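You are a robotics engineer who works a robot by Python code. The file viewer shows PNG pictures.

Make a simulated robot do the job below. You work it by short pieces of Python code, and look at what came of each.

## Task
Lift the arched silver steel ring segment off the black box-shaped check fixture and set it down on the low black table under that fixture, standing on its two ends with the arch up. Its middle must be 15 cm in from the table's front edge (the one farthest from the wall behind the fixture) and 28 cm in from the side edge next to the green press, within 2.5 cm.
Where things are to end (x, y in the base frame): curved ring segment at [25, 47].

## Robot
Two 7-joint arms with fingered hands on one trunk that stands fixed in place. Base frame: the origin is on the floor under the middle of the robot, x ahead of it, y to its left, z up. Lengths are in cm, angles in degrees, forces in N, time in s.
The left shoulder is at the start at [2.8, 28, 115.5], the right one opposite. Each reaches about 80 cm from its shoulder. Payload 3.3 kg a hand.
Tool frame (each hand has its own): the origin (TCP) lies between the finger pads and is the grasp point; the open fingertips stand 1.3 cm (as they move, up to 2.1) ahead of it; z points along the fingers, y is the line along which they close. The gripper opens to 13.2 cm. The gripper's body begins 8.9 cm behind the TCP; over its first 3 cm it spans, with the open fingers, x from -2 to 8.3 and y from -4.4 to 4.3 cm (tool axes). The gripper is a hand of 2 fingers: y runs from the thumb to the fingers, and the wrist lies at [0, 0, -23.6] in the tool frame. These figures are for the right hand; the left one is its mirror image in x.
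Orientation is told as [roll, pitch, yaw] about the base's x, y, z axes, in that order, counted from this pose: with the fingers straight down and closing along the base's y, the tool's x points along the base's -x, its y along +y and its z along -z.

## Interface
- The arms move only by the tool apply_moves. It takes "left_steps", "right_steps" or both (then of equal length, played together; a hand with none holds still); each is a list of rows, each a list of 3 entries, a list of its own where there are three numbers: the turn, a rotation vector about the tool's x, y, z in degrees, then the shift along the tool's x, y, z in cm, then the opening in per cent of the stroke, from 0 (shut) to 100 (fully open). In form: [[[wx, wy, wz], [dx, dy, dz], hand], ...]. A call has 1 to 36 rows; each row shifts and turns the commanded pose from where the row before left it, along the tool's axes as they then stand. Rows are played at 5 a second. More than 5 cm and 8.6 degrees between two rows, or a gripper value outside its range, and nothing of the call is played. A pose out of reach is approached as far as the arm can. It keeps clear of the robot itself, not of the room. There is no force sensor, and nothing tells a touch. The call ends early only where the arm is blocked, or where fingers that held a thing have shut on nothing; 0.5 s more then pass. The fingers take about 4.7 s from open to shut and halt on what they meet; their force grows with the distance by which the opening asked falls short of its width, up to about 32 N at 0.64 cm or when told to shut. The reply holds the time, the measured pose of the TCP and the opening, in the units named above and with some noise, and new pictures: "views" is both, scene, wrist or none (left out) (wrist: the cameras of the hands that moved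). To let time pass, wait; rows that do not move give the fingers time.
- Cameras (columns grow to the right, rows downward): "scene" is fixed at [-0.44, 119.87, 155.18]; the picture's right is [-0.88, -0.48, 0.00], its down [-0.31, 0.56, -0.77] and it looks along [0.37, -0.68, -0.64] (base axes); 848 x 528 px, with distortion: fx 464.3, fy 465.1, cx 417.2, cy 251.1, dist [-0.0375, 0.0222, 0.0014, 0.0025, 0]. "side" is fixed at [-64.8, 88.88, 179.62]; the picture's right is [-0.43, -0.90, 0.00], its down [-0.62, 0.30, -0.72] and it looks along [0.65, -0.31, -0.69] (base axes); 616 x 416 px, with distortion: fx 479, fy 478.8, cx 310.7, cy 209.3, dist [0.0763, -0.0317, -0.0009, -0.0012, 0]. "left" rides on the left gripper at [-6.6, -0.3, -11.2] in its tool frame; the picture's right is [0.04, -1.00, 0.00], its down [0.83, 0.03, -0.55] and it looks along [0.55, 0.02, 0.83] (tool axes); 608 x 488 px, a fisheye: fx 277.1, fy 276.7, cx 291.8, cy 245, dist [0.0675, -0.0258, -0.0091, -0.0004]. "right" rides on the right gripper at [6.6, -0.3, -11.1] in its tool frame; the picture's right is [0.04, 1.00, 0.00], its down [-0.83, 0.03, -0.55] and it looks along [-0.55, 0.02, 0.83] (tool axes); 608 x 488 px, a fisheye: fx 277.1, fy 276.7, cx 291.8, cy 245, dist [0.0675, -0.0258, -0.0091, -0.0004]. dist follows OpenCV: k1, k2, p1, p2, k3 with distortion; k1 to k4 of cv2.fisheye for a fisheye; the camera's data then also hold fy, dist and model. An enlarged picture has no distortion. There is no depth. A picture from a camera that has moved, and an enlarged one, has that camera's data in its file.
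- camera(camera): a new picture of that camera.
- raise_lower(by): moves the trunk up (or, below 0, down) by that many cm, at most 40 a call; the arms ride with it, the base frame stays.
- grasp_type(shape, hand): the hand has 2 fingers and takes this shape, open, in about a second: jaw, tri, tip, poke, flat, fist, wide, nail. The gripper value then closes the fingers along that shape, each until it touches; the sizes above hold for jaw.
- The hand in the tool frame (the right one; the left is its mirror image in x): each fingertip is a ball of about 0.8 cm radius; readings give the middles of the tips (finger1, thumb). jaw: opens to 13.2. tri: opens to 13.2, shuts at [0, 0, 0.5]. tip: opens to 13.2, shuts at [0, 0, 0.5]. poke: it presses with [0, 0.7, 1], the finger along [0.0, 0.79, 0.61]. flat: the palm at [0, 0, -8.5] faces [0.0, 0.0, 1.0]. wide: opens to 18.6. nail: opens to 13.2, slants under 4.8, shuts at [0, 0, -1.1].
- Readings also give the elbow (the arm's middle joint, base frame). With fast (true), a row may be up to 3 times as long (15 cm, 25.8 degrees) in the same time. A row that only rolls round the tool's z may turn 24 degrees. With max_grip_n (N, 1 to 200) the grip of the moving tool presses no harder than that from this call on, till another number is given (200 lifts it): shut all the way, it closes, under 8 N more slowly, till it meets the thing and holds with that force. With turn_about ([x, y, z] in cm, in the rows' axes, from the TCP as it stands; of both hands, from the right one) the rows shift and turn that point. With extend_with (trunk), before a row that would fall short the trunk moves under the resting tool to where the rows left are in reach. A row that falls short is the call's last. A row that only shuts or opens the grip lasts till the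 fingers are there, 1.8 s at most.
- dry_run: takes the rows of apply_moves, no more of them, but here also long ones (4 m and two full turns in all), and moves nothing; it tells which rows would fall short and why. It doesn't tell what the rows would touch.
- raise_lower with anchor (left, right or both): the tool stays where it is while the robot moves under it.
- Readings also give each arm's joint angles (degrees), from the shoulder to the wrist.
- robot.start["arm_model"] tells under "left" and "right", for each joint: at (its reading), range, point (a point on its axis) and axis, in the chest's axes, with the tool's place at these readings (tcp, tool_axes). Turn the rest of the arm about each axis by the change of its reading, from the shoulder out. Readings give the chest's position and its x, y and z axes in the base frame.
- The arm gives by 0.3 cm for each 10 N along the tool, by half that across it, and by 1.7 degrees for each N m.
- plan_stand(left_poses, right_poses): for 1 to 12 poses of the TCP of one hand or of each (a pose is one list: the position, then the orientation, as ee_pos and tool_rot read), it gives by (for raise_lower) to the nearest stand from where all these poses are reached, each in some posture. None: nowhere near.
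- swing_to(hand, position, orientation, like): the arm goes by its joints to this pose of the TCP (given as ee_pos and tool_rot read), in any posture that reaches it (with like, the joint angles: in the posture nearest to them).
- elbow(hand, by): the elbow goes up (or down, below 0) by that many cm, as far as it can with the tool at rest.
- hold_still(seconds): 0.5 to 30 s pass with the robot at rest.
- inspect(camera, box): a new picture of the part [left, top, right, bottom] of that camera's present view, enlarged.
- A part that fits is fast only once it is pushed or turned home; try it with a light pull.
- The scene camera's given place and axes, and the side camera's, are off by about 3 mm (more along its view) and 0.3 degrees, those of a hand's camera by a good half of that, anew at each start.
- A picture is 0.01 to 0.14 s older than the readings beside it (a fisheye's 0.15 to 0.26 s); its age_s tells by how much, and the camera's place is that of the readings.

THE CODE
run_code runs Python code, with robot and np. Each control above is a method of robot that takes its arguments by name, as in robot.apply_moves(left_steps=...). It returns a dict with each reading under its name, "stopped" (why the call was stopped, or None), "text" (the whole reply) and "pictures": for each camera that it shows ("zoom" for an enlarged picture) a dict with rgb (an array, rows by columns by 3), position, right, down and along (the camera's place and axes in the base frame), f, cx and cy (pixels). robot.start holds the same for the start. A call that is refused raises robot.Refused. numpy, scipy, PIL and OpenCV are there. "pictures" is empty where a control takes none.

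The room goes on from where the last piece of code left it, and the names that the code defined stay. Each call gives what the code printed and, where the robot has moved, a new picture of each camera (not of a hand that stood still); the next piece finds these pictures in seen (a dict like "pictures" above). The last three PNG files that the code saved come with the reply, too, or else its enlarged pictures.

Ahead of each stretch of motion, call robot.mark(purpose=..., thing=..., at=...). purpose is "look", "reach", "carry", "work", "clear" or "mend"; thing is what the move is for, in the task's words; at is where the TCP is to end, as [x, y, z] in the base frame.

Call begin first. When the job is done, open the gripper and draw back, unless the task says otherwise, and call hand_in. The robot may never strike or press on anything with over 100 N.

Request:
begin()

```text
The code runs in /workdir/runs/start0.
time: 0.0
left_ee_pos: [38.32, 41.73, 110.06]
left_tool_rot: [-0.1, 0.1, 0.0]
left_gripper_width: 13.2
left_shape: jaw
left_fingertips: [[0.01, 7.42, 0.48], [0.02, -7.43, 0.46]]
left_joint angles: [152.0, -4.9, 128.4, 88.8, 61.8, 60.0, -78.3]
left_elbow: [18.99, 27.5, 139.71]
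right_ee_pos: [28.1, 4.69, 121.07]
right_tool_rot: [0.0, 0.1, 0.0]
right_gripper_width: 13.15
right_shape: jaw
right_fingertips: [[0.02, 7.42, 0.41], [-0.03, -7.36, 0.49]]
right_joint angles: [168.1, -19.3, -128.3, 64.1, -10.7, 92.2, 133.5]
right_elbow: [11.03, -16.36, 141.09]
trunk travel left (down, up): [-43.6, 32.5]
chest position: [1.11, 0.2, 115.39]
chest axes: [[0.9992, -0.0001, -0.0408], [0.0, 1.0, -0.0017], [0.0408, 0.0017, 0.9992]]
at 0 s; pictures: scene, right, left, side
```

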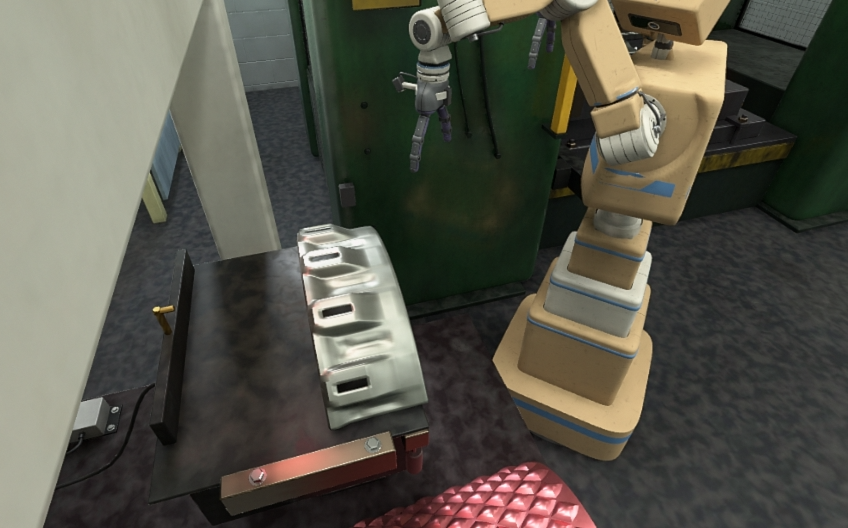

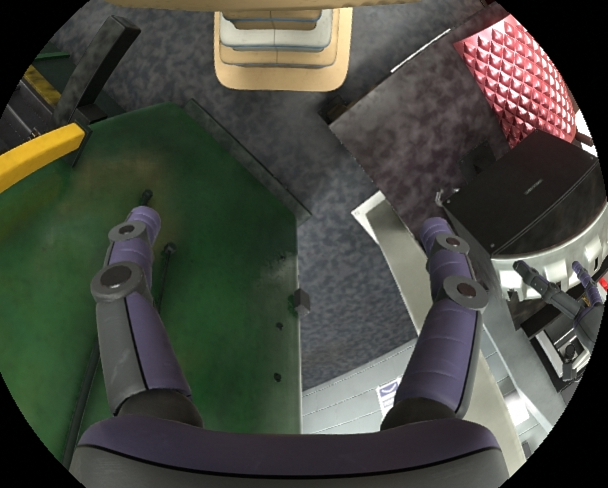

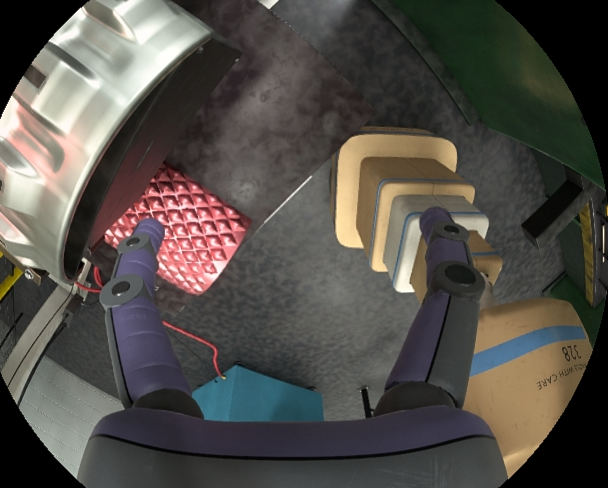

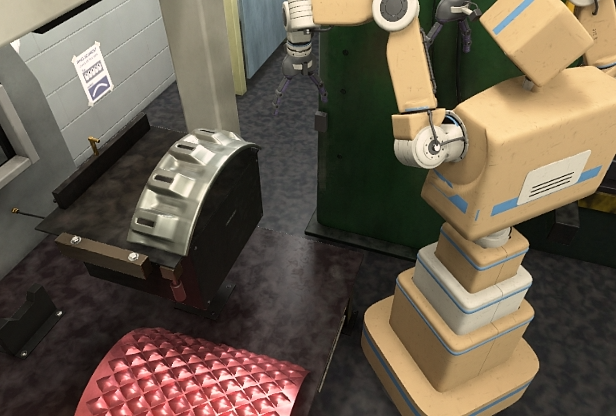

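```python
import numpy as np, cv2
from PIL import Image
S=robot.start
print(S.keys())
for k,v in S['pictures'].items():
    print(k,{kk:(vv if kk!='rgb' else vv.shape) for kk,vv in v.items()})
print(S['arm_model'])
r=robot.inspect(camera='scene',box=[270,200,470,480])
print(r['text'])
z1=r['pictures']['zoom']; print({kk:(vv if kk!='rgb' else vv.shape) for kk,vv in z1.items()})
r=robot.inspect(camera='side',box=[100,110,300,330])
z2=r['pictures']['zoom']; print({kk:(vv if kk!='rgb' else vv.shape) for kk,vv in z2.items()})
r=robot.inspect(camera='left',box=[0,0,300,320])
z3=r['pictures']['zoom']; print({kk:(vv if kk!='rgb' else vv.shape) for kk,vv in z3.items()})
```

```text
dict_keys(['stopped', 'text', 'time', 'left_ee_pos', 'left_tool_rot', 'left_gripper_width', 'left_shape', 'left_fingertips', 'left_joint angles', 'left_elbow', 'right_ee_pos', 'right_tool_rot', 'right_gripper_width', 'right_shape', 'right_fingertips', 'right_joint angles', 'right_elbow', 'trunk travel left (down, up)', 'chest position', 'chest axes', 'pictures', 'arm_model'])
scene {'position': array([ -0.44, 119.87, 155.18]), 'right': array([-0.8778, -0.479 ,  0.    ]), 'down': array([-0.3056,  0.56  , -0.77  ]), 'along': array([ 0.3689, -0.6759, -0.638 ]), 'f': 464.3, 'cx': 417.2, 'cy': 251.1, 'fy': 465.1, 'dist': array([-0.0375,  0.0222,  0.0014,  0.0025,  0.    ]), 'model': 'radial', 'age_s': 0.047, 'rgb': (528, 848, 3)}
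right {'position': array([ 21.34,   4.5 , 132.12]), 'right': array([-0.0401,  0.9992, -0.002 ]), 'down': array([0.8334, 0.0346, 0.5516]), 'along': array([ 0.5512,  0.0205, -0.8341]), 'f': 277.1, 'cx': 291.8, 'cy': 245.0, 'fy': 276.7, 'dist': array([ 0.0675, -0.0258, -0.0091, -0.0004]), 'model': 'fisheye', 'age_s': 0.226, 'rgb': (488, 608, 3)}
left {'position': array([ 44.88,  41.44, 121.3 ]), 'right': array([-3.960e-02, -9.992e-01,  8.000e-04]), 'down': array([-0.8319,  0.0333,  0.554 ]), 'along': array([-0.5536,  0.0213, -0.8325]), 'f': 277.1, 'cx': 291.8, 'cy': 245.0, 'fy': 276.7, 'dist': array([ 0.0675, -0.0258, -0.0091, -0.0004]), 'model': 'fisheye', 'age_s': 0.221, 'rgb': (488, 608, 3)}
side {'position': array([-64.8 ,  88.88, 179.62]), 'right': array([-0.4343, -0.9008,  0.    ]), 'down': array([-0.6243,  0.301 , -0.7209]), 'along': array([ 0.6494, -0.3131, -0.6931]), 'f': 479.0, 'cx': 310.7, 'cy': 209.3, 'fy': 478.8, 'dist': array([ 0.0763, -0.0317, -0.0009, -0.0012,  0.    ]), 'model': 'radial', 'age_s': 0.028, 'rgb': (416, 616, 3)}
{'left': {'at': [151.98, -4.94, 128.37, 88.79, 61.78, 59.95, -78.25], 'range': [[-66.0, 170.0], [-23.0, 147.0], [-147.0, 147.0], [2.0, 144.0], [-84.0, 84.0], [-115.0, 115.0], [-172.0, 172.0]], 'point': [[1.66, 21.22, 0.12], [1.66, 27.83, 0.13], [5.72, 27.06, 7.83], [16.85, 27.49, 25.13], [29.82, 42.64, 23.47], [35.96, 41.39, 20.18], [36.19, 41.41, 14.69]], 'axis': [[0.0001, -1.0, -0.0017], [-0.8842, -0.0008, 0.4671], [-0.4654, 0.0875, -0.8808], [-0.6684, 0.6176, 0.4145], [-0.4531, 0.1039, -0.8854], [0.2038, 0.979, 0.0106], [-0.0424, -0.002, 0.9991]], 'slides': [False, False, False, False, False, False, False], 'tcp': [36.96, 41.44, -3.43], 'tool_axes': [[-0.9991, 0.0004, -0.0424], [0.0004, 1.0, 0.0021], [0.0424, 0.002, -0.9991]]}, 'right':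 {'at': [168.14, -19.25, -128.32, 64.13, -10.65, 92.15, 133.52], 'range': [[-66.0, 170.0], [-23.0, 147.0], [-147.0, 147.0], [2.0, 144.0], [-84.0, 84.0], [-115.0, 115.0], [-172.0, 172.0]], 'point': [[1.66, -21.61, 0.05], [1.66, -28.22, 0.04], [3.33, -25.35, 8.12], [8.8, -16.56, 25.9], [20.14, -0.59, 29.99], [25.26, 4.28, 30.48], [25.49, 4.29, 24.99]], 'axis': [[0.0001, -1.0, -0.0017], [0.9792, 0.0004, -0.2027], [0.1914, 0.3282, 0.925], [-0.8097, 0.5854, -0.0402], [-0.0698, -0.0281, 0.9972], [-0.6881, 0.7251, -0.0277], [0.0426, 0.0022, -0.9991]], 'slides': [False, False, False, False, False, False, False], 'tcp': [26.26, 4.33, 6.87], 'tool_axes': [[-0.9991, 0.0, -0.0426], [-0.0001, 1.0, 0.0022], [0.0426, 0.0022, -0.9991]]}}
1.87 times; it has an f, cx and cy of its own
{'position': array([ -0.44, 119.87, 155.18]), 'right': array([-0.8778, -0.479 ,  0.    ]), 'down': array([-0.3056,  0.56  , -0.77  ]), 'along': array([ 0.3689, -0.6759, -0.638 ]), 'f': 867.0, 'cx': 513.8, 'cy': 95.9, 'age_s': 0.047, 'rgb': (527, 848, 3)}
{'position': array([-64.8 ,  88.88, 179.62]), 'right': array([-0.4343, -0.9008,  0.    ]), 'down': array([-0.6243,  0.301 , -0.7209]), 'along': array([ 0.6494, -0.3131, -0.6931]), 'f': 911.3, 'cx': 515.5, 'cy': 188.2, 'age_s': 0.028, 'rgb': (417, 616, 3)}
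{'position': array([ 44.88,  41.44, 121.3 ]), 'right': array([-3.960e-02, -9.992e-01,  8.000e-04]), 'down': array([-0.8319,  0.0333,  0.554 ]), 'along': array([-0.5536,  0.0213, -0.8325]), 'f': 235.2, 'cx': 504.3, 'cy': 504.3, 'age_s': 0.221, 'rgb': (608, 608, 3)}
at 0 s; pictures: 002_zoom.png, 003_zoom.png, 004_zoom.png
```

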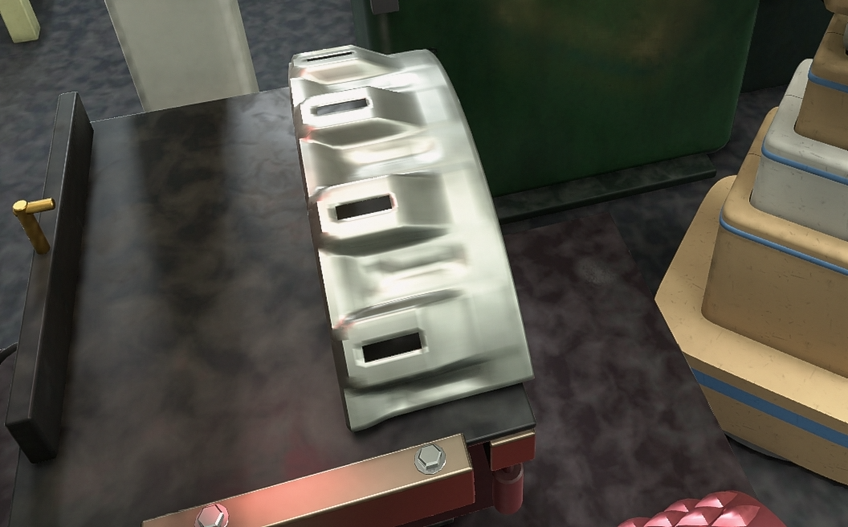

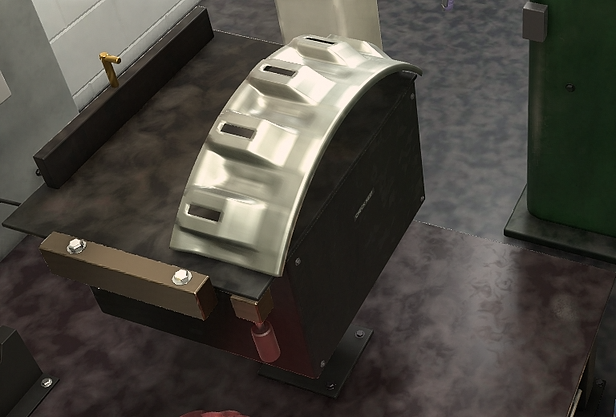

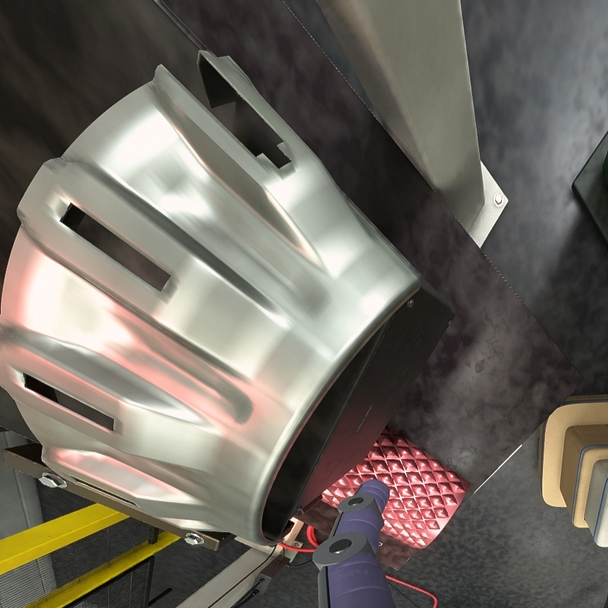

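```python
def ray(c,uv):
    uv=np.array(uv,float).reshape(-1,1,2)
    K=np.array([[c['f'],0,c['cx']],[0,c.get('fy',c['f']),c['cy']],[0,0,1]])
    if c.get('model')=='fisheye':
        n=cv2.fisheye.undistortPoints(uv,K,np.array(c['dist'],float))
    elif 'dist' in c:
        n=cv2.undistortPoints(uv,K,np.array(c['dist'],float))
    else:
        n=cv2.undistortPoints(uv,K,None)
    n=n.reshape(-1,2)[0]
    d=n[0]*np.array(c['right'])+n[1]*np.array(c['down'])+np.array(c['along'])
    return np.array(c['position'],float),d/np.linalg.norm(d)
def proj(c,P):
    P=np.array(P,float).reshape(-1,3)-np.array(c['position'])
    R=np.array([c['right'],c['down'],c['along']])
    Q=(P@R.T).reshape(-1,1,3)
    K=np.array([[c['f'],0,c['cx']],[0,c.get('fy',c['f']),c['cy']],[0,0,1]])
    if c.get('model')=='fisheye':
        q=Q.reshape(-1,3); r=np.hypot(q[:,0],q[:,1]); th=np.arctan2(r,q[:,2]); k=c['dist']
        td=th*(1+k[0]*th**2+k[1]*th**4+k[2]*th**6+k[3]*th**8)
        return np.c_[K[0,0]*td*q[:,0]/r+K[0,2],K[1,1]*td*q[:,1]/r+K[1,2]]
    uv,_=cv2.projectPoints(Q,np.zeros(3),np.zeros(3),K,np.array(c['dist'],float) if 'dist' in c else None)
    return uv.reshape(-1,2)
def tri(*obs):
    A=np.zeros((3,3));b=np.zeros(3);rs=[]
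    for c,uv in obs:
        o,d=ray(c,uv);M=np.eye(3)-np.outer(d,d);A+=M;b+=M@o;rs.append((o,M))
    P=np.linalg.solve(A,b)
    return P.round(2),[round(float(np.linalg.norm(M@(P-o))),2) for o,M in rs]
def onz(c,uv,z):
    o,d=ray(c,uv);return (o+d*(z-o[2])/d[2]).round(2)
Z={}
def zoom(name,cam,box):
    r=robot.inspect(camera=cam,box=box);Z[name]=r['pictures']['zoom'];print(name,r['text'],Z[name]['rgb'].shape);return Z[name]
zoom('sc_near','scene',[310,360,450,450])
zoom('sd_near','side',[115,200,215,290])
zoom('sd_far','side',[175,115,275,185])
```

```text
sc_near 5.78 times; it has an f, cx and cy of its own (527, 848, 3)
sd_near 4.66 times; it has an f, cx and cy of its own (417, 616, 3)
sd_far 5.97 times; it has an f, cx and cy of its own (417, 616, 3)
at 0 s; pictures: 005_zoom.png, 006_zoom.png, 007_zoom.png
```

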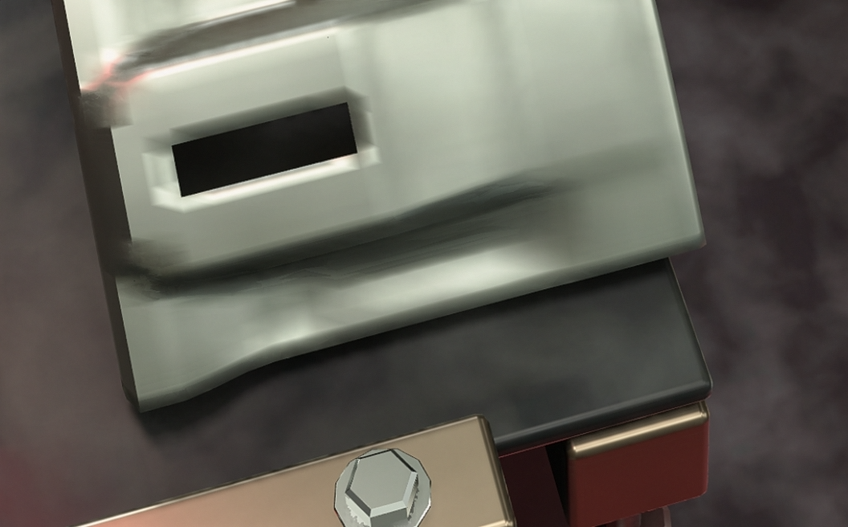

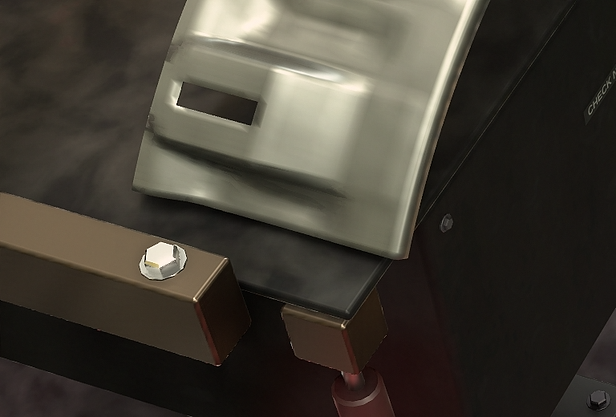

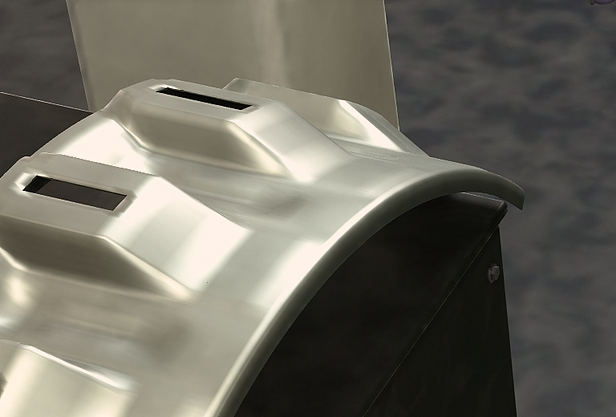

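```python
P0=S['pictures']
a,b=Z['sc_near'],Z['sd_near']
print('near front corner',tri((a,(705,245)),(b,(408,258))))
print('near back corner',tri((a,(139,411)),(b,(133,189))))
print('slot1 TL',tri((a,(172,146)),(b,(183,82))))
print('slot1 TR',tri((a,(347,102)),(b,(258,101))))
print('slot1 BR',tri((a,(357,152)),(b,(251,125))))
print('slot1 BL',tri((a,(181,197)),(b,(177,104))))
print('bolt',tri((a,(383,478)),(b,(162,252))))
print('plate corner',tri((a,(710,385)),(b,(350,312))))
zoom('sc_far','scene',[285,215,405,295])
zoom('sc_mid','scene',[295,270,425,355])
zoom('lf_far','left',[140,0,260,110])
```

```text
near front corner (array([17.95, 82.57, 89.52]), [0.01, 0.01])
near back corner (array([27.99, 94.61, 90.88]), [0.1, 0.1])
slot1 TL (array([29.31, 90.42, 96.06]), [0.13, 0.13])
slot1 TR (array([26.12, 87.16, 96.07]), [0.12, 0.12])
slot1 BR (array([25.41, 87.87, 95.24]), [0.13, 0.13])
slot1 BL (array([28.66, 91.09, 95.22]), [0.09, 0.09])
bolt (array([20.86, 93.96, 92.84]), [0.1, 0.1])
plate corner (array([15.89, 86.19, 89.35]), [0.09, 0.09])
sc_far 6.56 times; it has an f, cx and cy of its own (527, 848, 3)
sc_mid 6.18 times; it has an f, cx and cy of its own (527, 848, 3)
lf_far 2.65 times; it has an f, cx and cy of its own (608, 608, 3)
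at 0 s; pictures: 008_zoom.png, 009_zoom.png, 010_zoom.png
```

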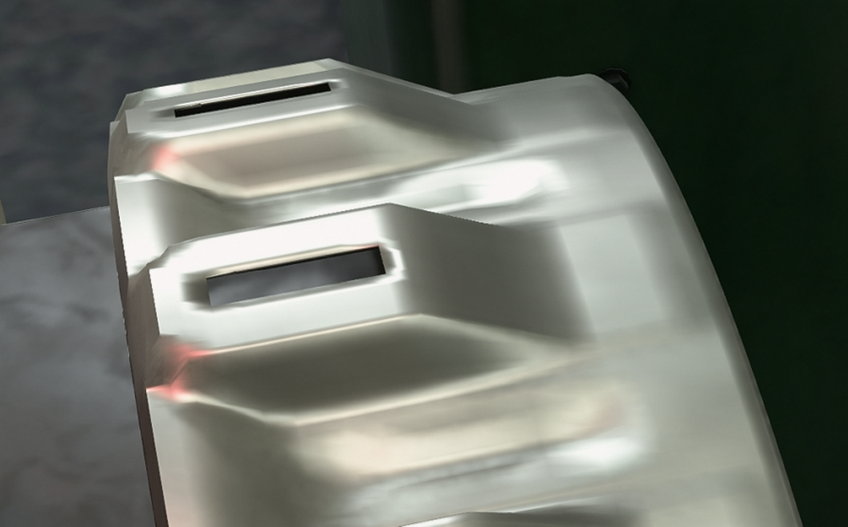

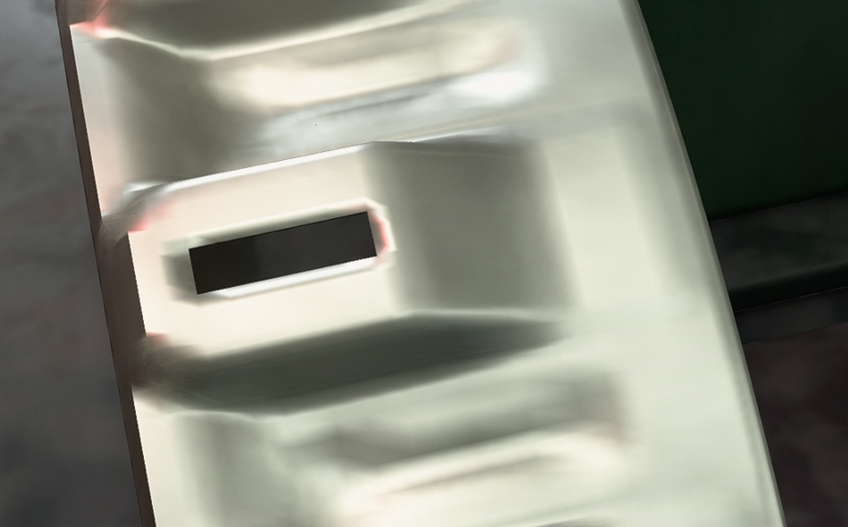

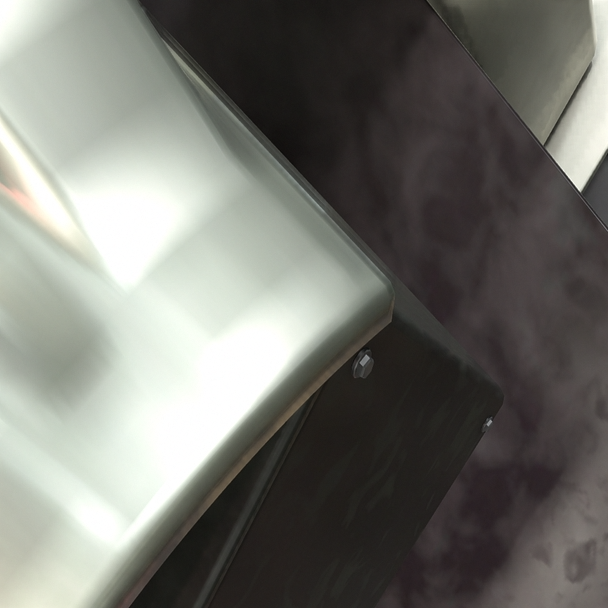

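```python
f,m,sf=Z['sc_far'],Z['sc_mid'],Z['sd_far']
print('slot3 far back',tri((f,(206,278)),(sf,(38,176))))
print('slot3 far front',tri((f,(380,246)),(sf,(127,195))))
print('slot3 near front',tri((f,(386,274)),(sf,(113,211))))
print('slot3 near back',tri((f,(211,307)),(sf,(22,191))))
print('slot4 far back',tri((f,(174,109)),(sf,(166,87))))
print('slot4 far front',tri((f,(329,83)),(sf,(255,105))))
print('slot4 near front',tri((f,(331,91)),(sf,(240,110))))
print('far front corner',tri((sf,(523,209)),(Z['lf_far'],(392,320))))
print('far front corner top',tri((sf,(525,193)),(Z['lf_far'],(392,287))))
print('bolt far',tri((sf,(493,272)),(Z['lf_far'],(364,364))))
zoom('sd_mid','side',[135,140,235,210])
zoom('sd_table','side',[220,215,400,415])
zoom('rt_fix','right',[420,110,608,340])
```

```text
slot3 far back (array([ 45.01,  74.85, 102.88]), [0.11, 0.11])
slot3 far front (array([ 41.67,  71.67, 103.02]), [0.1, 0.1])
slot3 near front (array([ 40.84,  72.55, 103.  ]), [0.12, 0.12])
slot3 near back (array([ 44.07,  75.8 , 102.98]), [0.11, 0.11])
slot4 far back (array([ 52.94,  66.99, 100.4 ]), [0.08, 0.08])
slot4 far front (array([ 49.89,  63.52, 100.2 ]), [0.07, 0.07])
slot4 near front (array([ 49.01,  64.46, 100.79]), [0.1, 0.1])
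far front corner (array([50.37, 50.1 , 89.12]), [0.28, 0.28])
far front corner top (array([51.04, 49.74, 89.61]), [0.23, 0.23])
bolt far (array([49.74, 52.23, 86.11]), [0.31, 0.31])
sd_mid 5.98 times; it has an f, cx and cy of its own (417, 616, 3)
sd_table 2.11 times; it has an f, cx and cy of its own (417, 616, 3)
rt_fix 0.51 times; it has an f, cx and cy of its own (608, 608, 3)
at 0 s; pictures: 011_zoom.png, 012_zoom.png, 013_zoom.png
```

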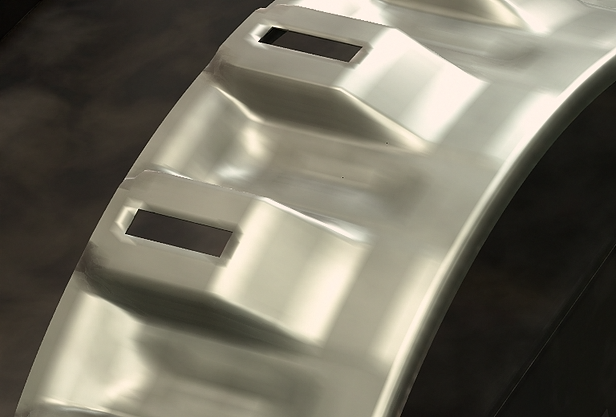

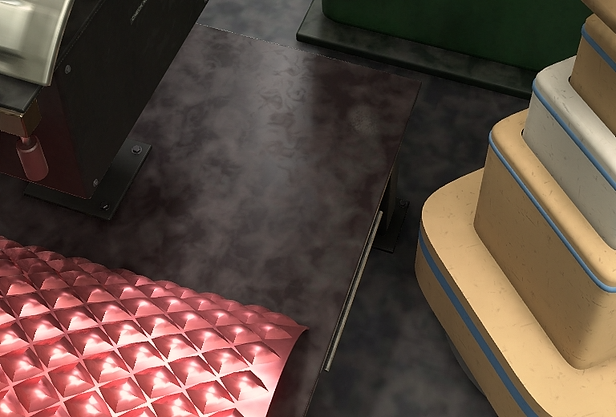

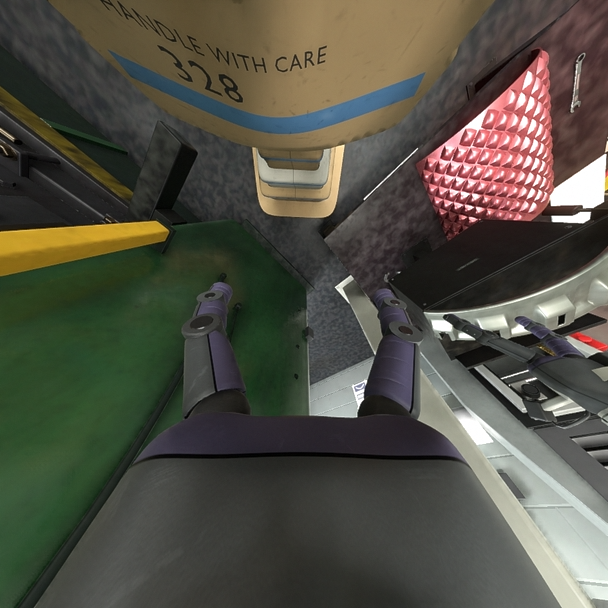

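```python
sm=Z['sd_mid']
print('slot2 far back',tri((m,(189,249)),(sm,(139,209))))
print('slot2 far front',tri((m,(367,211)),(sm,(234,232))))
print('slot2 near front',tri((m,(377,256)),(sm,(220,257))))
print('slot2 near back',tri((m,(197,294)),(sm,(125,234))))
def save(name,g=0.5,fn=None):
    im=(255*(Z[name]['rgb']/255.)**g).astype(np.uint8);Image.fromarray(im).save(fn or name+'.png')
zoom('sc_tc','scene',[420,290,560,400]);save('sc_tc')
zoom('rt_tc','right',[290,20,470,200]);save('rt_tc')
zoom('lf_tc','left',[230,0,400,240]);save('lf_tc')
```

```text
slot2 far back (array([ 36.7 ,  83.09, 101.49]), [0.11, 0.11])
slot2 far front (array([ 33.51,  79.81, 101.45]), [0.13, 0.13])
slot2 near front (array([ 32.62,  80.7 , 101.07]), [0.12, 0.12])
slot2 near back (array([ 35.84,  83.96, 101.08]), [0.12, 0.12])
sc_tc 4.77 times; it has an f, cx and cy of its own (527, 848, 3)
rt_tc 2.05 times; it has an f, cx and cy of its own (608, 608, 3)
lf_tc 1.79 times; it has an f, cx and cy of its own (608, 608, 3)
at 0 s; pictures: sc_tc.png, rt_tc.png, lf_tc.png
```

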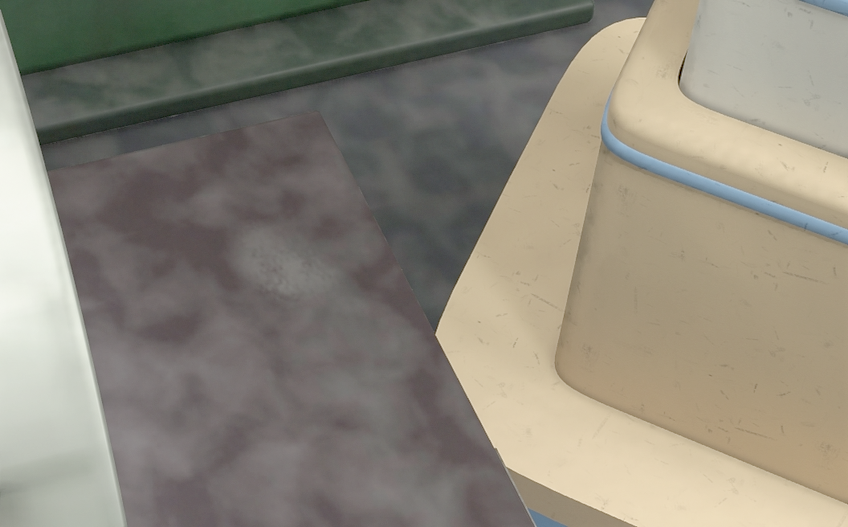

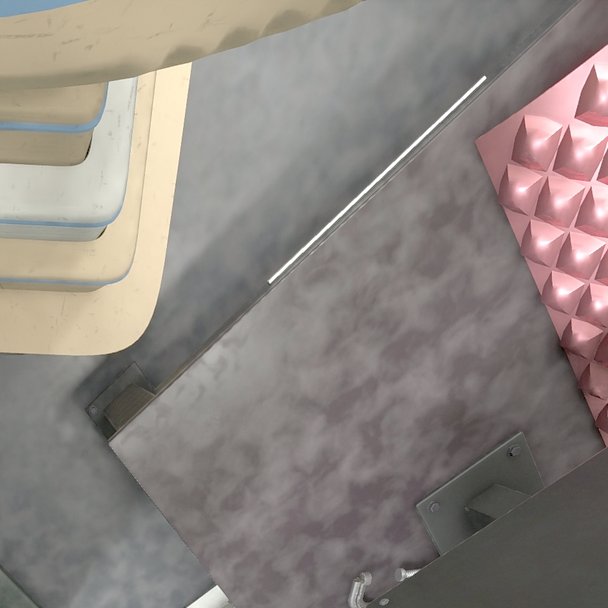

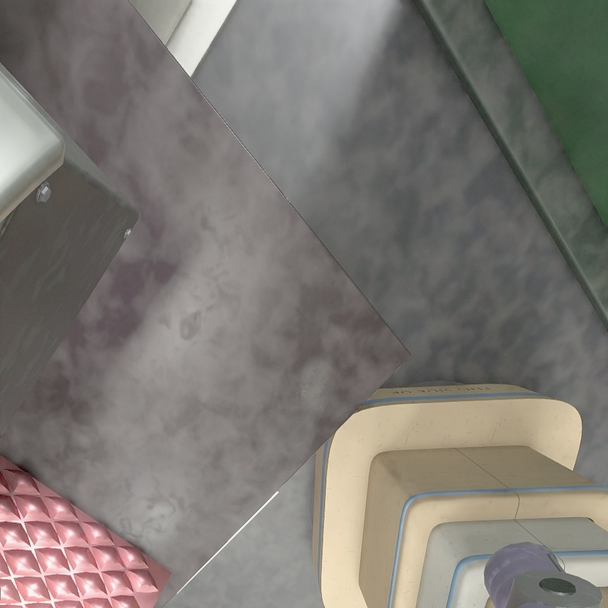

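```python
st,rt,lt,dt=Z['sc_tc'],Z['rt_tc'],Z['lf_tc'],Z['sd_table']
C,res=tri((st,(320,111)),(rt,(108,443)),(lt,(411,355)),(dt,(421,82)));print('corner',C,res)
print(tri((st,(320,111)),(dt,(421,82))),tri((rt,(108,443)),(lt,(411,355))))
zt=C[2]
print('front edge',onz(st,(535,526),zt),onz(dt,(305,416),zt),onz(lt,(168,604),zt),onz(rt,(580,0),zt))
print('side edge',onz(st,(50,173),zt),onz(dt,(197,25),zt),onz(lt,(130,0),zt),onz(rt,(234,606),zt))
print('red corner',tri((rt,(475,140)),(lt,(171,573)),(dt,(308,328))))
print('red edge',onz(rt,(606,448),zt),onz(lt,(0,455),zt))
print('foot corner',tri((rt,(522,432)),(dt,(109,221))),tri((rt,(416,505)),(dt,(152,146))))
print('handle',tri((rt,(269,283)),(lt,(278,492)),(dt,(381,211))))
print('box low bolt',tri((lt,(128,233)),(z2,(421,198))))
zoom('sd_box','side',[150,130,320,330]);save('sd_box')
zoom('sd_red','side',[60,300,330,415]);save('sd_red')
zoom('lf_box','left',[60,30,260,300]);save('lf_box')
```

```text
corner [35.79 17.05 38.7 ] [0.14, 0.16, 0.47, 0.5]
(array([35.67, 17.68, 39.18]), [0.15, 0.15]) (array([35.62, 16.83, 39.39]), [0.06, 0.06])
front edge [11.27 41.52 38.7 ] [-10.25  63.23  38.7 ] [-6.44 57.92 38.7 ] [-10.41  62.83  38.7 ]
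side edge [49.93 31.3  38.7 ] [67.31 49.33 38.7 ] [71.49 52.57 38.7 ] [61.43 42.33 38.7 ]
red corner (array([ 0.93, 56.73, 39.07]), [0.23, 0.41, 0.59])
red edge [33.41 92.59 38.7 ] [23.46 81.98 38.7 ]
foot corner (array([31.7 , 78.24, 39.32]), [0.03, 0.03]) (array([42.85, 66.94, 39.34]), [0.11, 0.11])
handle (array([15.25, 36.55, 37.38]), [0.2, 0.44, 0.51])
box low bolt (array([49.74, 52.34, 62.56]), [0.49, 0.49])
sd_box 2.09 times; it has an f, cx and cy of its own (417, 616, 3)
sd_red 2.33 times; it has an f, cx and cy of its own (417, 616, 3)
lf_box 1.34 times; it has an f, cx and cy of its own (608, 608, 3)
at 0 s; pictures: sd_box.png, sd_red.png, lf_box.png
```

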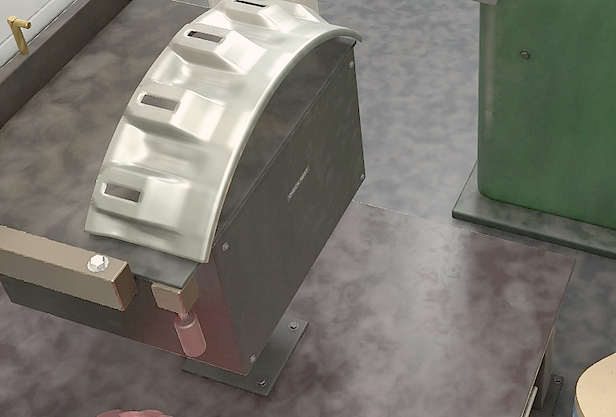

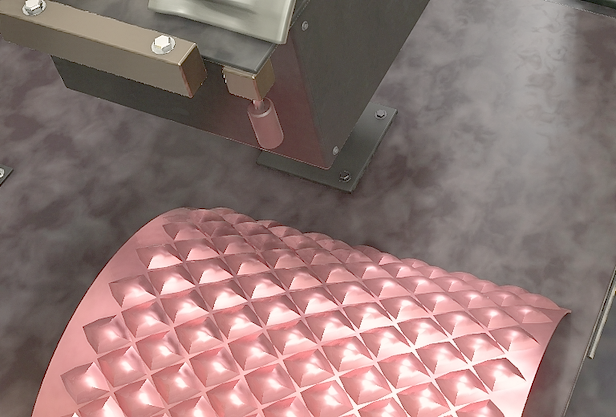

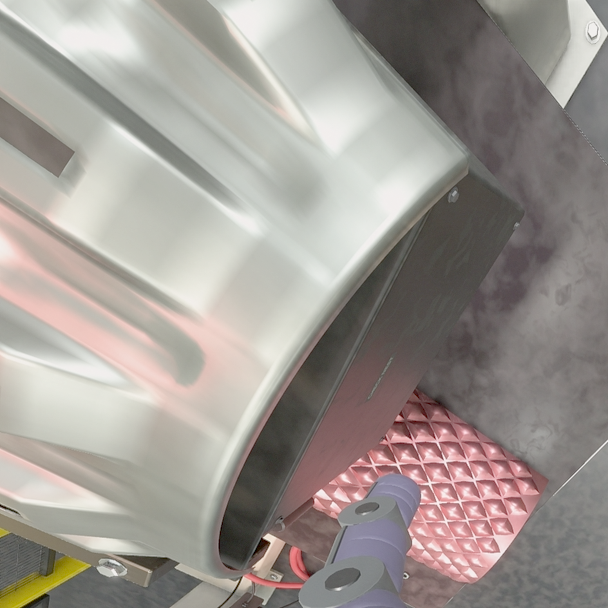

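```python
C0=np.array([35.7,17.2,0]);U=np.array([-1,1,0])/2**.5;V=np.array([1,1,0])/2**.5;W=np.array([0,0,1.])
def T(P):P=np.array(P,float)-C0;return np.array([P@U,P@V,P[2]]).round(2)
def B(u,v,z):return C0+u*U+v*V+z*W
zoom('sc_hand','scene',[385,70,475,180]);save('sc_hand',.7)
zoom('sd_hand','side',[260,30,340,120]);save('sd_hand',.7)
zoom('sd_crown','side',[160,135,240,190]);save('sd_crown',1)
```

```text
sc_hand 4.74 times; it has an f, cx and cy of its own (527, 848, 3)
sd_hand 4.71 times; it has an f, cx and cy of its own (417, 616, 3)
sd_crown 7.60 times; it has an f, cx and cy of its own (417, 616, 3)
at 0 s; pictures: sc_hand.png, sd_hand.png, sd_crown.png
```

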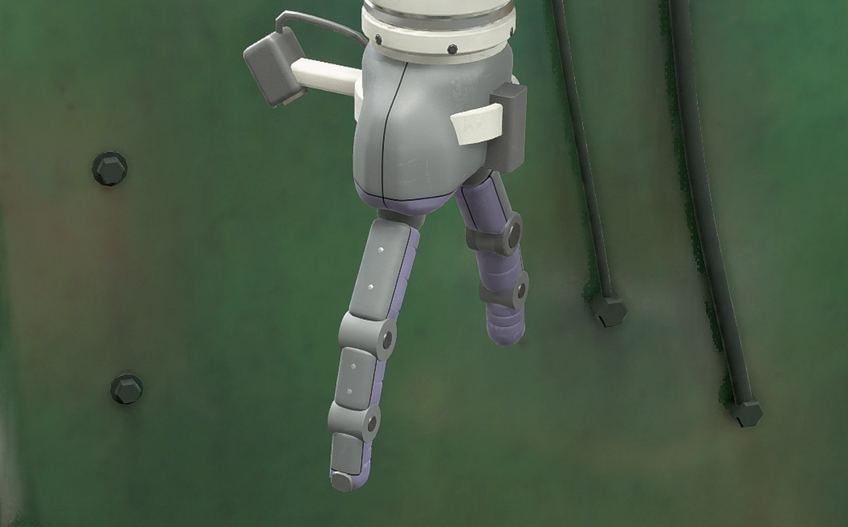

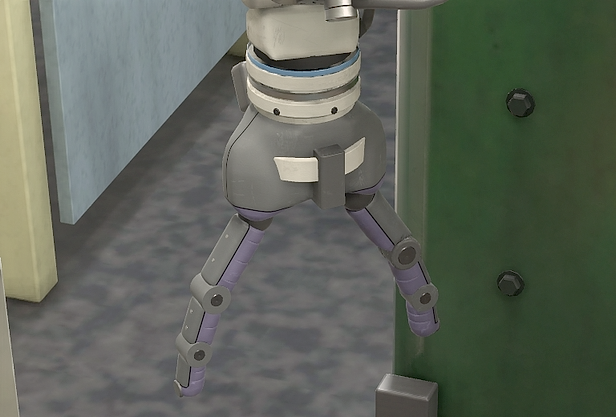

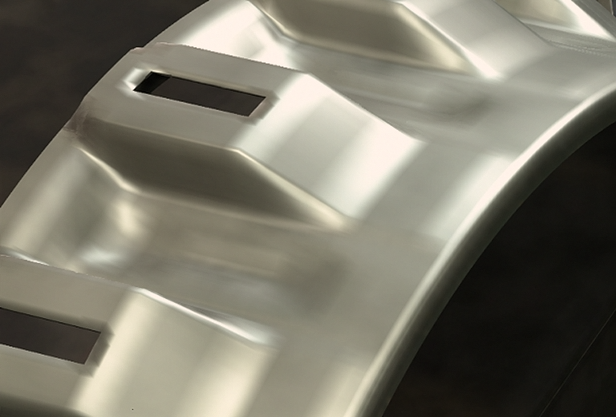

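```python
zoom('rt_crown','right',[490,205,600,315]);save('rt_crown',.8)
zoom('lf_crown','left',[10,80,150,220]);save('lf_crown',1)
zoom('lf_fing','left',[70,200,230,420]);save('lf_fing',.7)
```

```text
rt_crown 1.93 times; it has an f, cx and cy of its own (608, 608, 3)
lf_crown 1.07 times; it has an f, cx and cy of its own (608, 608, 3)
lf_fing 1.92 times; it has an f, cx and cy of its own (608, 608, 3)
at 0 s; pictures: rt_crown.png, lf_crown.png, lf_fing.png
```

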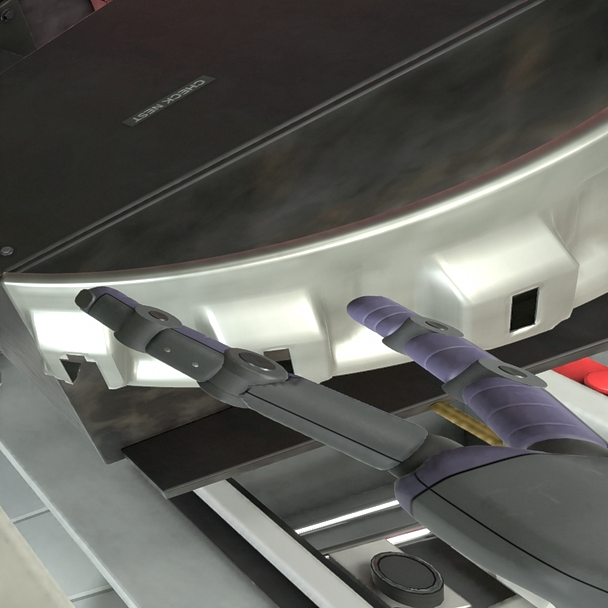

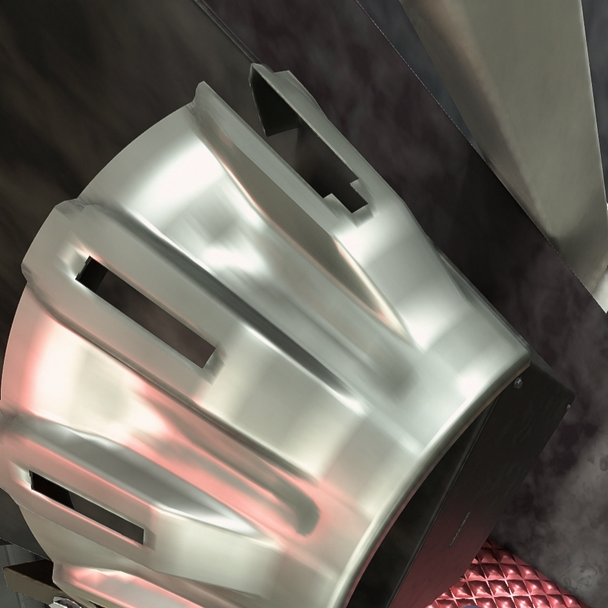

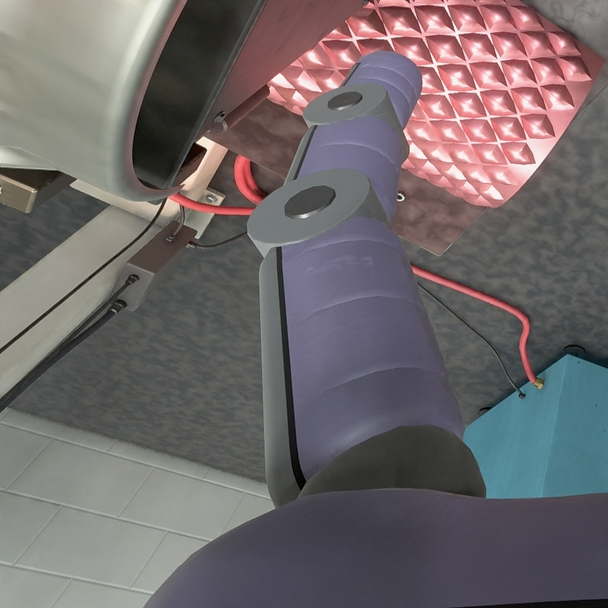

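```python
cr=Z['sd_crown']
def tt(n,*o):
    P,r=tri(*o);print(n,T(P),r);return T(P)
tt('ramp top far',(f,(392,204)),(cr,(310,72)))
tt('ramp top near',(f,(415,315)),(cr,(240,149)))
tt('ramp foot far',(f,(560,224)),(cr,(422,141)))
tt('ramp foot near',(f,(590,345)),(cr,(360,220)))
tt('boss back far',(f,(148,268)),(cr,(131,48)))
tt('slot3 fb',(f,(206,278)),(cr,(152,71)))
tt('slot3 ff',(f,(380,246)),(cr,(266,96)))
tt('slot3 nf',(f,(386,274)),(cr,(248,117)))
tt('slot3 nb',(f,(211,307)),(cr,(133,90)))
for n,p in dict(nf=[17.95,82.57,89.52],nb=[27.99,94.61,90.88],ff=[50.37,50.1,89.12],fft=[51.04,49.74,89.61],plate=[15.89,86.19,89.35],bolt=[49.74,52.23,86.11],lowbolt=[49.74,52.34,62.56],red=[.93,56.73,39.07],red2=[33.41,92.59,38.7],foot=[31.7,78.24,39.32],foot2=[42.85,66.94,39.3],sh=[2.8,28,115.5],tcp=S['left_ee_pos'],rtcp=S['right_ee_pos'],tg=[25,47,39]).items():print(n,T(p))
sh,dh=Z['sc_hand'],Z['sd_hand']
tcp=np.array(S['left_ee_pos'])
for n,p,q in [('f_pip',(387,340),(217,300)),('f_dip',(372,424),(199,355)),('t_pip',(514,235),(408,256)),('t_dip',(522,291),(425,297)),('f_tip',(347,475),(191,384)),('t_tip',(506,328),(425,323)),('f_base',(401,213),(255,214))]:
    P,r=tri((sh,p),(dh,q));print(n,(P-tcp)*[-1,1,-1],r)
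# front lip profile, on plane v=33.65
def onv(c,uv,v):
    o,d=ray(c,uv);t=(v-(o-C0)@V)/(d@V);return T(o+d*t)
for uv in [(395,416),(445,310),(500,222),(560,150),(615,104)]:print('lip',onv(cr,uv,33.65))
for uv in [(238,416),(300,318),(350,257),(400,215),(450,195),(500,197),(523,209)]:print('lip far',onv(sf,uv,33.65))
```

```text
ramp top far [ 32.31  42.13 102.81] [0.07, 0.07]
ramp top near [ 37.02  42.28 102.77] [0.08, 0.08]
ramp foot far [ 32.81  37.66 101.35] [0.16, 0.16]
ramp foot near [ 37.29  37.82 100.92] [0.0, 0.0]
boss back far [ 33.26  48.78 102.89] [0.06, 0.06]
slot3 fb [ 34.22  47.35 102.94] [0.1, 0.1]
slot3 ff [ 34.29  42.74 103.02] [0.09, 0.09]
slot3 nf [ 35.52  42.77 103.  ] [0.12, 0.12]
slot3 nb [ 35.48  47.36 102.99] [0.09, 0.09]
nf [58.77 33.67 89.52]
nb [60.19 49.29 90.88]
ff [12.89 33.64 89.12]
fft [12.16 33.86 89.61]
plate [62.79 34.78 89.35]
bolt [14.84 34.7  86.11]
lowbolt [14.92 34.78 62.56]
red [52.54  3.37 39.07]
red2 [54.93 51.69 38.7 ]
foot [45.99 40.33 39.32]
foot2 [30.12 40.23 39.3 ]
sh [ 30.9  -15.63 115.5 ]
tcp [ 15.49  19.2  110.06]
rtcp [ -3.47 -14.22 121.07]
tg [28.64 13.51 39.  ]
f_pip [ 0.69  6.37 -4.89] [0.13, 0.13]
f_dip [ 0.68  7.6  -1.73] [0.12, 0.12]
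t_pip [ 0.71 -5.37 -4.75] [0.16, 0.16]
t_dip [ 0.67 -6.55 -1.72] [0.09, 0.09]
f_tip [-0.42  7.77  0.79] [0.08, 0.08]
t_tip [-0.27 -7.08  0.58] [0.14, 0.14]
f_base [-0.22  3.55 -8.96] [0.12, 0.12]
lip [43.47 33.65 98.26]
lip [39.4  33.65 99.69]
lip [ 35.07  33.65 100.26]
lip [ 30.37  33.65 100.  ]
lip [26.02 33.65 98.98]
lip far [42.34 33.65 99.05]
lip far [36.26 33.65 99.79]
lip far [31.31 33.65 99.56]
lip far [26.3  33.65 98.36]
lip far [21.2  33.65 95.94]
lip far [15.91 33.65 92.12]
lip far [13.43 33.65 89.6 ]
at 0 s; pictures: none, as the robot has not moved
```

```python
from scipy.spatial.transform import Rotation as Rot, Slerp
R0=np.diag([-1.,1,-1])
def Rm(rpy):return Rot.from_euler('xyz',rpy,degrees=True).as_matrix()@R0
def rpy(R):return Rot.from_matrix(R@R0).as_euler('xyz',degrees=True)
def rows_from(p0,R_0,poses):
    out=[];p=np.array(p0,float);R=R_0
    for q,Q,g in poses:
        w=Rot.from_matrix(R.T@Q).as_rotvec(degrees=True);d=R.T@(np.array(q)-p)
        out.append([w.round(3).tolist(),d.round(3).tolist(),float(g)]);p=np.array(q,float);R=Q
    return out
for al in (0,10,15,20,25):
    o=[90+al,0,-45]
    pick=list(B(35.3,41,102.1))+o;mid=list(B(30,18,104))+o;pl=list(B(27.3,14,51.8))+o
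    print(al,[robot.plan_stand(left_poses=ps)['text'] for ps in ([pick],[mid],[pl],[pick,mid,pl])])
p0=np.array(S['left_ee_pos']);Rs=Rm(S['left_tool_rot'])
Rg=Rm([110,0,-45])
r=robot.dry_run(left_steps=rows_from(p0,Rs,[(B(35.3,28,99),Rg,60),(B(35.3,41,102),Rg,60),(B(35.3,41,105),Rg,60),(B(33,21,105),Rg,60),(B(27.3,14,85),Rg,60),(B(27.3,14,75),Rg,60)]))
print(r)
```

```text
0 ['by: 0.0', 'by: 10.0', 'by: -20.0', 'by: None']
10 ['by: 0.0', 'by: 10.0', 'by: -30.0', 'by: None']
15 ['by: 0.0', 'by: 10.0', 'by: -30.0', 'by: None']
20 ['by: 0.0', 'by: 10.0', 'by: -30.0', 'by: None']
25 ['by: 0.0', 'by: 0.0', 'by: -30.0', 'by: None']
{'stopped': None, 'text': "left hand would fall short: row 1, 2, 3, 4, 5, 6 (row 1: the arm would meet the robot's body; short by 19.7 cm and 94.0 degrees; another posture of the arm reaches the last pose; with extend_with the robot looks for a place from which the rows are in reach)\nleft fingertips at the last pose, as now bent (base frame): [[24.7, 45.0, 82.4], [28.3, 48.6, 68.4]]", 'left hand would fall short': "row 1, 2, 3, 4, 5, 6 (row 1: the arm would meet the robot's body; short by 19.7 cm and 94.0 degrees; another posture of the arm reaches the last pose; with extend_with the robot looks for a place from which the rows are in reach)", 'left fingertips at the last pose, as now bent (base frame)': [[24.7, 45.0, 82.4], [28.3, 48.6, 68.4]], 'pictures': {}}
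at 0 s; pictures: scene, side
```

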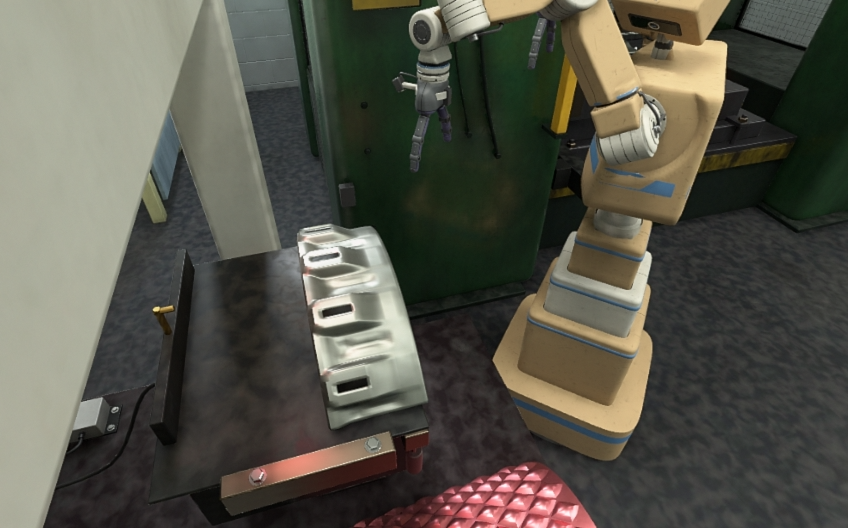

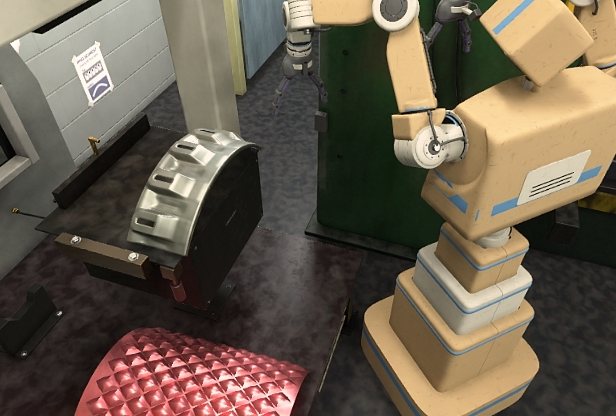

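```python
from scipy.optimize import least_squares
AM=S['arm_model']['left'];q_at=np.array(AM['at']);rng=np.array(AM['range']);PT=np.array(AM['point']);AX=np.array(AM['axis']);AX/=np.linalg.norm(AX,axis=1)[:,None]
CP=np.array(S['chest position']);CA=np.array(S['chest axes']).T
def rod(a,t):
    K=np.array([[0,-a[2],a[1]],[a[2],0,-a[0]],[-a[1],a[0],0]]);return np.eye(3)+np.sin(t)*K+(1-np.cos(t))*K@K
def fk(q,dz=0,cp=None,ca=None):
    cp=CP+[0,0,dz] if cp is None else cp;ca=CA if ca is None else ca
    R=np.eye(3);t=np.zeros(3);pts=[]
    for i in range(7):
        pts.append(R@PT[i]+t)
        Ri=rod(AX[i],np.radians(q[i]-q_at[i]));t=t+R@(PT[i]-Ri@PT[i]);R=R@Ri
    p=R@np.array(AM['tcp'])+t;Rt=R@np.array(AM['tool_axes']).T
    return ca@p+cp,ca@Rt,np.array(pts)@ca.T+cp
p,R,pts=fk(q_at);print(p,rpy(R),pts.round(1))
def ik(p,R,dz,q0,w=0.0,**k):
    def fun(q):
        a,Q,_=fk(q,dz,**k);return np.r_[a-p,Rot.from_matrix(R.T@Q).as_rotvec()*30,w*(q-q0)]
    s=least_squares(fun,np.clip(q0,rng[:,0]+.1,rng[:,1]-.1),bounds=(rng[:,0],rng[:,1]),max_nfev=60)
    return s.x,np.linalg.norm(s.fun[:6])
rs=np.random.RandomState(0)
def enum(p,R,dz,n=30):
    out=[]
    for i in range(n):
        q,e=ik(p,R,dz,rs.uniform(rng[:,0],rng[:,1]))
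        if e<.05 and all(np.abs(q-o).max()>15 for o in out):out.append(q)
    for q in sorted(out,key=lambda q:q[0]):print('  ',q.round(0),'elbow',fk(q,dz)[2][3].round(0),'wrist',fk(q,dz)[2][5].round(0))
np.set_printoptions(suppress=True,linewidth=160)
for n,P,dz in [('pre',B(35.3,30,98),0),('pre',B(35.3,30,98),15),('pick',B(35.3,41,102),0),('pick',B(35.3,41,102),15),('mid',B(33,21,104),15),('place',B(27.3,14,51.8),-30)]:
    print(n,dz);enum(P,Rg,dz)
```

```text
[ 37.900488  41.630473 110.384328] [ 0.0194795  -0.09184592 -0.02617805] [[  2.8  21.4 115.4]
 [  2.8  28.  115.4]
 [  7.1  27.3 122.9]
 [ 19.   27.7 139.8]
 [ 31.9  42.9 137.6]
 [ 37.9  41.6 134. ]
 [ 37.9  41.6 128.5]]
pre 0
   [-30.  36.   2. 112.  64.  -2.  27.] elbow [-7. 45. 94.] wrist [16. 48. 90.]
   [-27.  50. -15. 109.  84.  -9.  31.] elbow [-4. 50. 97.] wrist [16. 48. 90.]
   [-27.  22.  17. 113.  44.   3.  21.] elbow [-8. 40. 91.] wrist [16. 48. 90.]
   [ -7.  -7.  54. 115.  -8.   7.   5.] elbow [-0. 27. 86.] wrist [16. 48. 90.]
   [ 14. -15.  82. 114. -39.   4.  -4.] elbow [ 9. 23. 87.] wrist [16. 48. 90.]
   [ 28. -15. 102. 112. -59.  -1. -10.] elbow [15. 23. 89.] wrist [16. 48. 90.]
pre 15
   [-13.  16.   8.  71.  53.  30.  39.] elbow [ -2.  36. 103.] wrist [16. 48. 90.]
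   [-11.   4.  31.  77.  23.  38.  19.] elbow [ -2.  32. 102.] wrist [16. 48. 90.]
   [ -7.  31. -28.  58.  84.   6.  60.] elbow [  1.  42. 105.] wrist [16. 48. 90.]
   [  3.  -7.  69.  76. -30.  36. -13.] elbow [  4.  27. 101.] wrist [16. 48. 90.]
   [ 24.  -2. 116.  61. -79.  12. -45.] elbow [ 12.  30. 103.] wrist [16. 48. 90.]
pick 0
   [ -66.  132.  -14.   98.  -22. -104. -160.] elbow [ 21.  50. 120.] wrist [24. 55. 94.]
   [-15.  53.  -2.  93.  59. -14.  42.] elbow [ 0. 51. 98.] wrist [24. 55. 94.]
   [-11.  64. -21.  91.  73. -23.  49.] elbow [  2.  54. 102.] wrist [24. 55. 94.]
   [-5. 24. 31. 98. 20. -1. 19.] elbow [ 2. 41. 89.] wrist [24. 55. 94.]
   [  3.  72. -48.  88.  84. -32.  55.] elbow [  5.  55. 105.] wrist [24. 55. 94.]
   [ 4. 13. 46. 99.  1.  0.  8.] elbow [ 6. 37. 88.] wrist [24. 55. 94.]
   [ 17.   4.  64.  98. -21.  -1.  -4.] elbow [11. 33. 88.] wrist [24. 55. 94.]
   [ 65.   9. 129.  88. -84. -32. -40.] elbow [ 27.  35. 101.] wrist [24. 55. 94.]
pick 15
   [ 3. 30. -1. 54. 53. 21. 48.] elbow [  6.  43. 105.] wrist [24. 55. 94.]
   [ 4. 17. 33. 64. 17. 32. 18.] elbow [  6.  38. 103.] wrist [24. 55. 94.]
   [  8.  37. -27.  43.  70.   6.  66.] elbow [  8.  45. 107.] wrist [24. 55. 94.]
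   [ 8. 11. 50. 65. -5. 33.  2.] elbow [  8.  36. 103.] wrist [24. 55. 94.]
   [ 19.  44. -73.  30.  81. -28.  88.] elbow [ 10.  46. 109.] wrist [24. 55. 94.]
   [ 23.  45. -89.  29.  82. -40.  93.] elbow [ 11.  47. 109.] wrist [24. 55. 94.]
   [  28.   47. -109.   29.   81.  -56.  100.] elbow [ 11.  48. 110.] wrist [24. 55. 94.]
   [ 29.  10. 100.  49. -62.  15. -46.] elbow [ 15.  36. 105.] wrist [24. 55. 94.]
   [  42.   48. -147.   36.   77.  -82.  114.] elbow [ 14.  49. 113.] wrist [24. 55. 94.]
mid 15
   [-29.  23. -13. 102.  76.  16.  29.] elbow [ -9.  39. 106.] wrist [12. 40. 96.]
   [-24. -14.  35. 108.  10.  30.   7.] elbow [ -8.  23. 104.] wrist [12. 40. 96.]
   [ 27. -23. 121. 101. -79.  15. -23.] elbow [ 13.  19. 105.] wrist [12. 40. 96.]
place -30
   [-25. -19.  22.  93.  22.  50.   6.] elbow [-8. 20. 59.] wrist [11. 31. 44.]
   [-24.   1. -10.  85.  71.  38.  30.] elbow [-8. 28. 58.] wrist [11. 31. 44.]
at 0 s; pictures: none, as the robot has not moved
```

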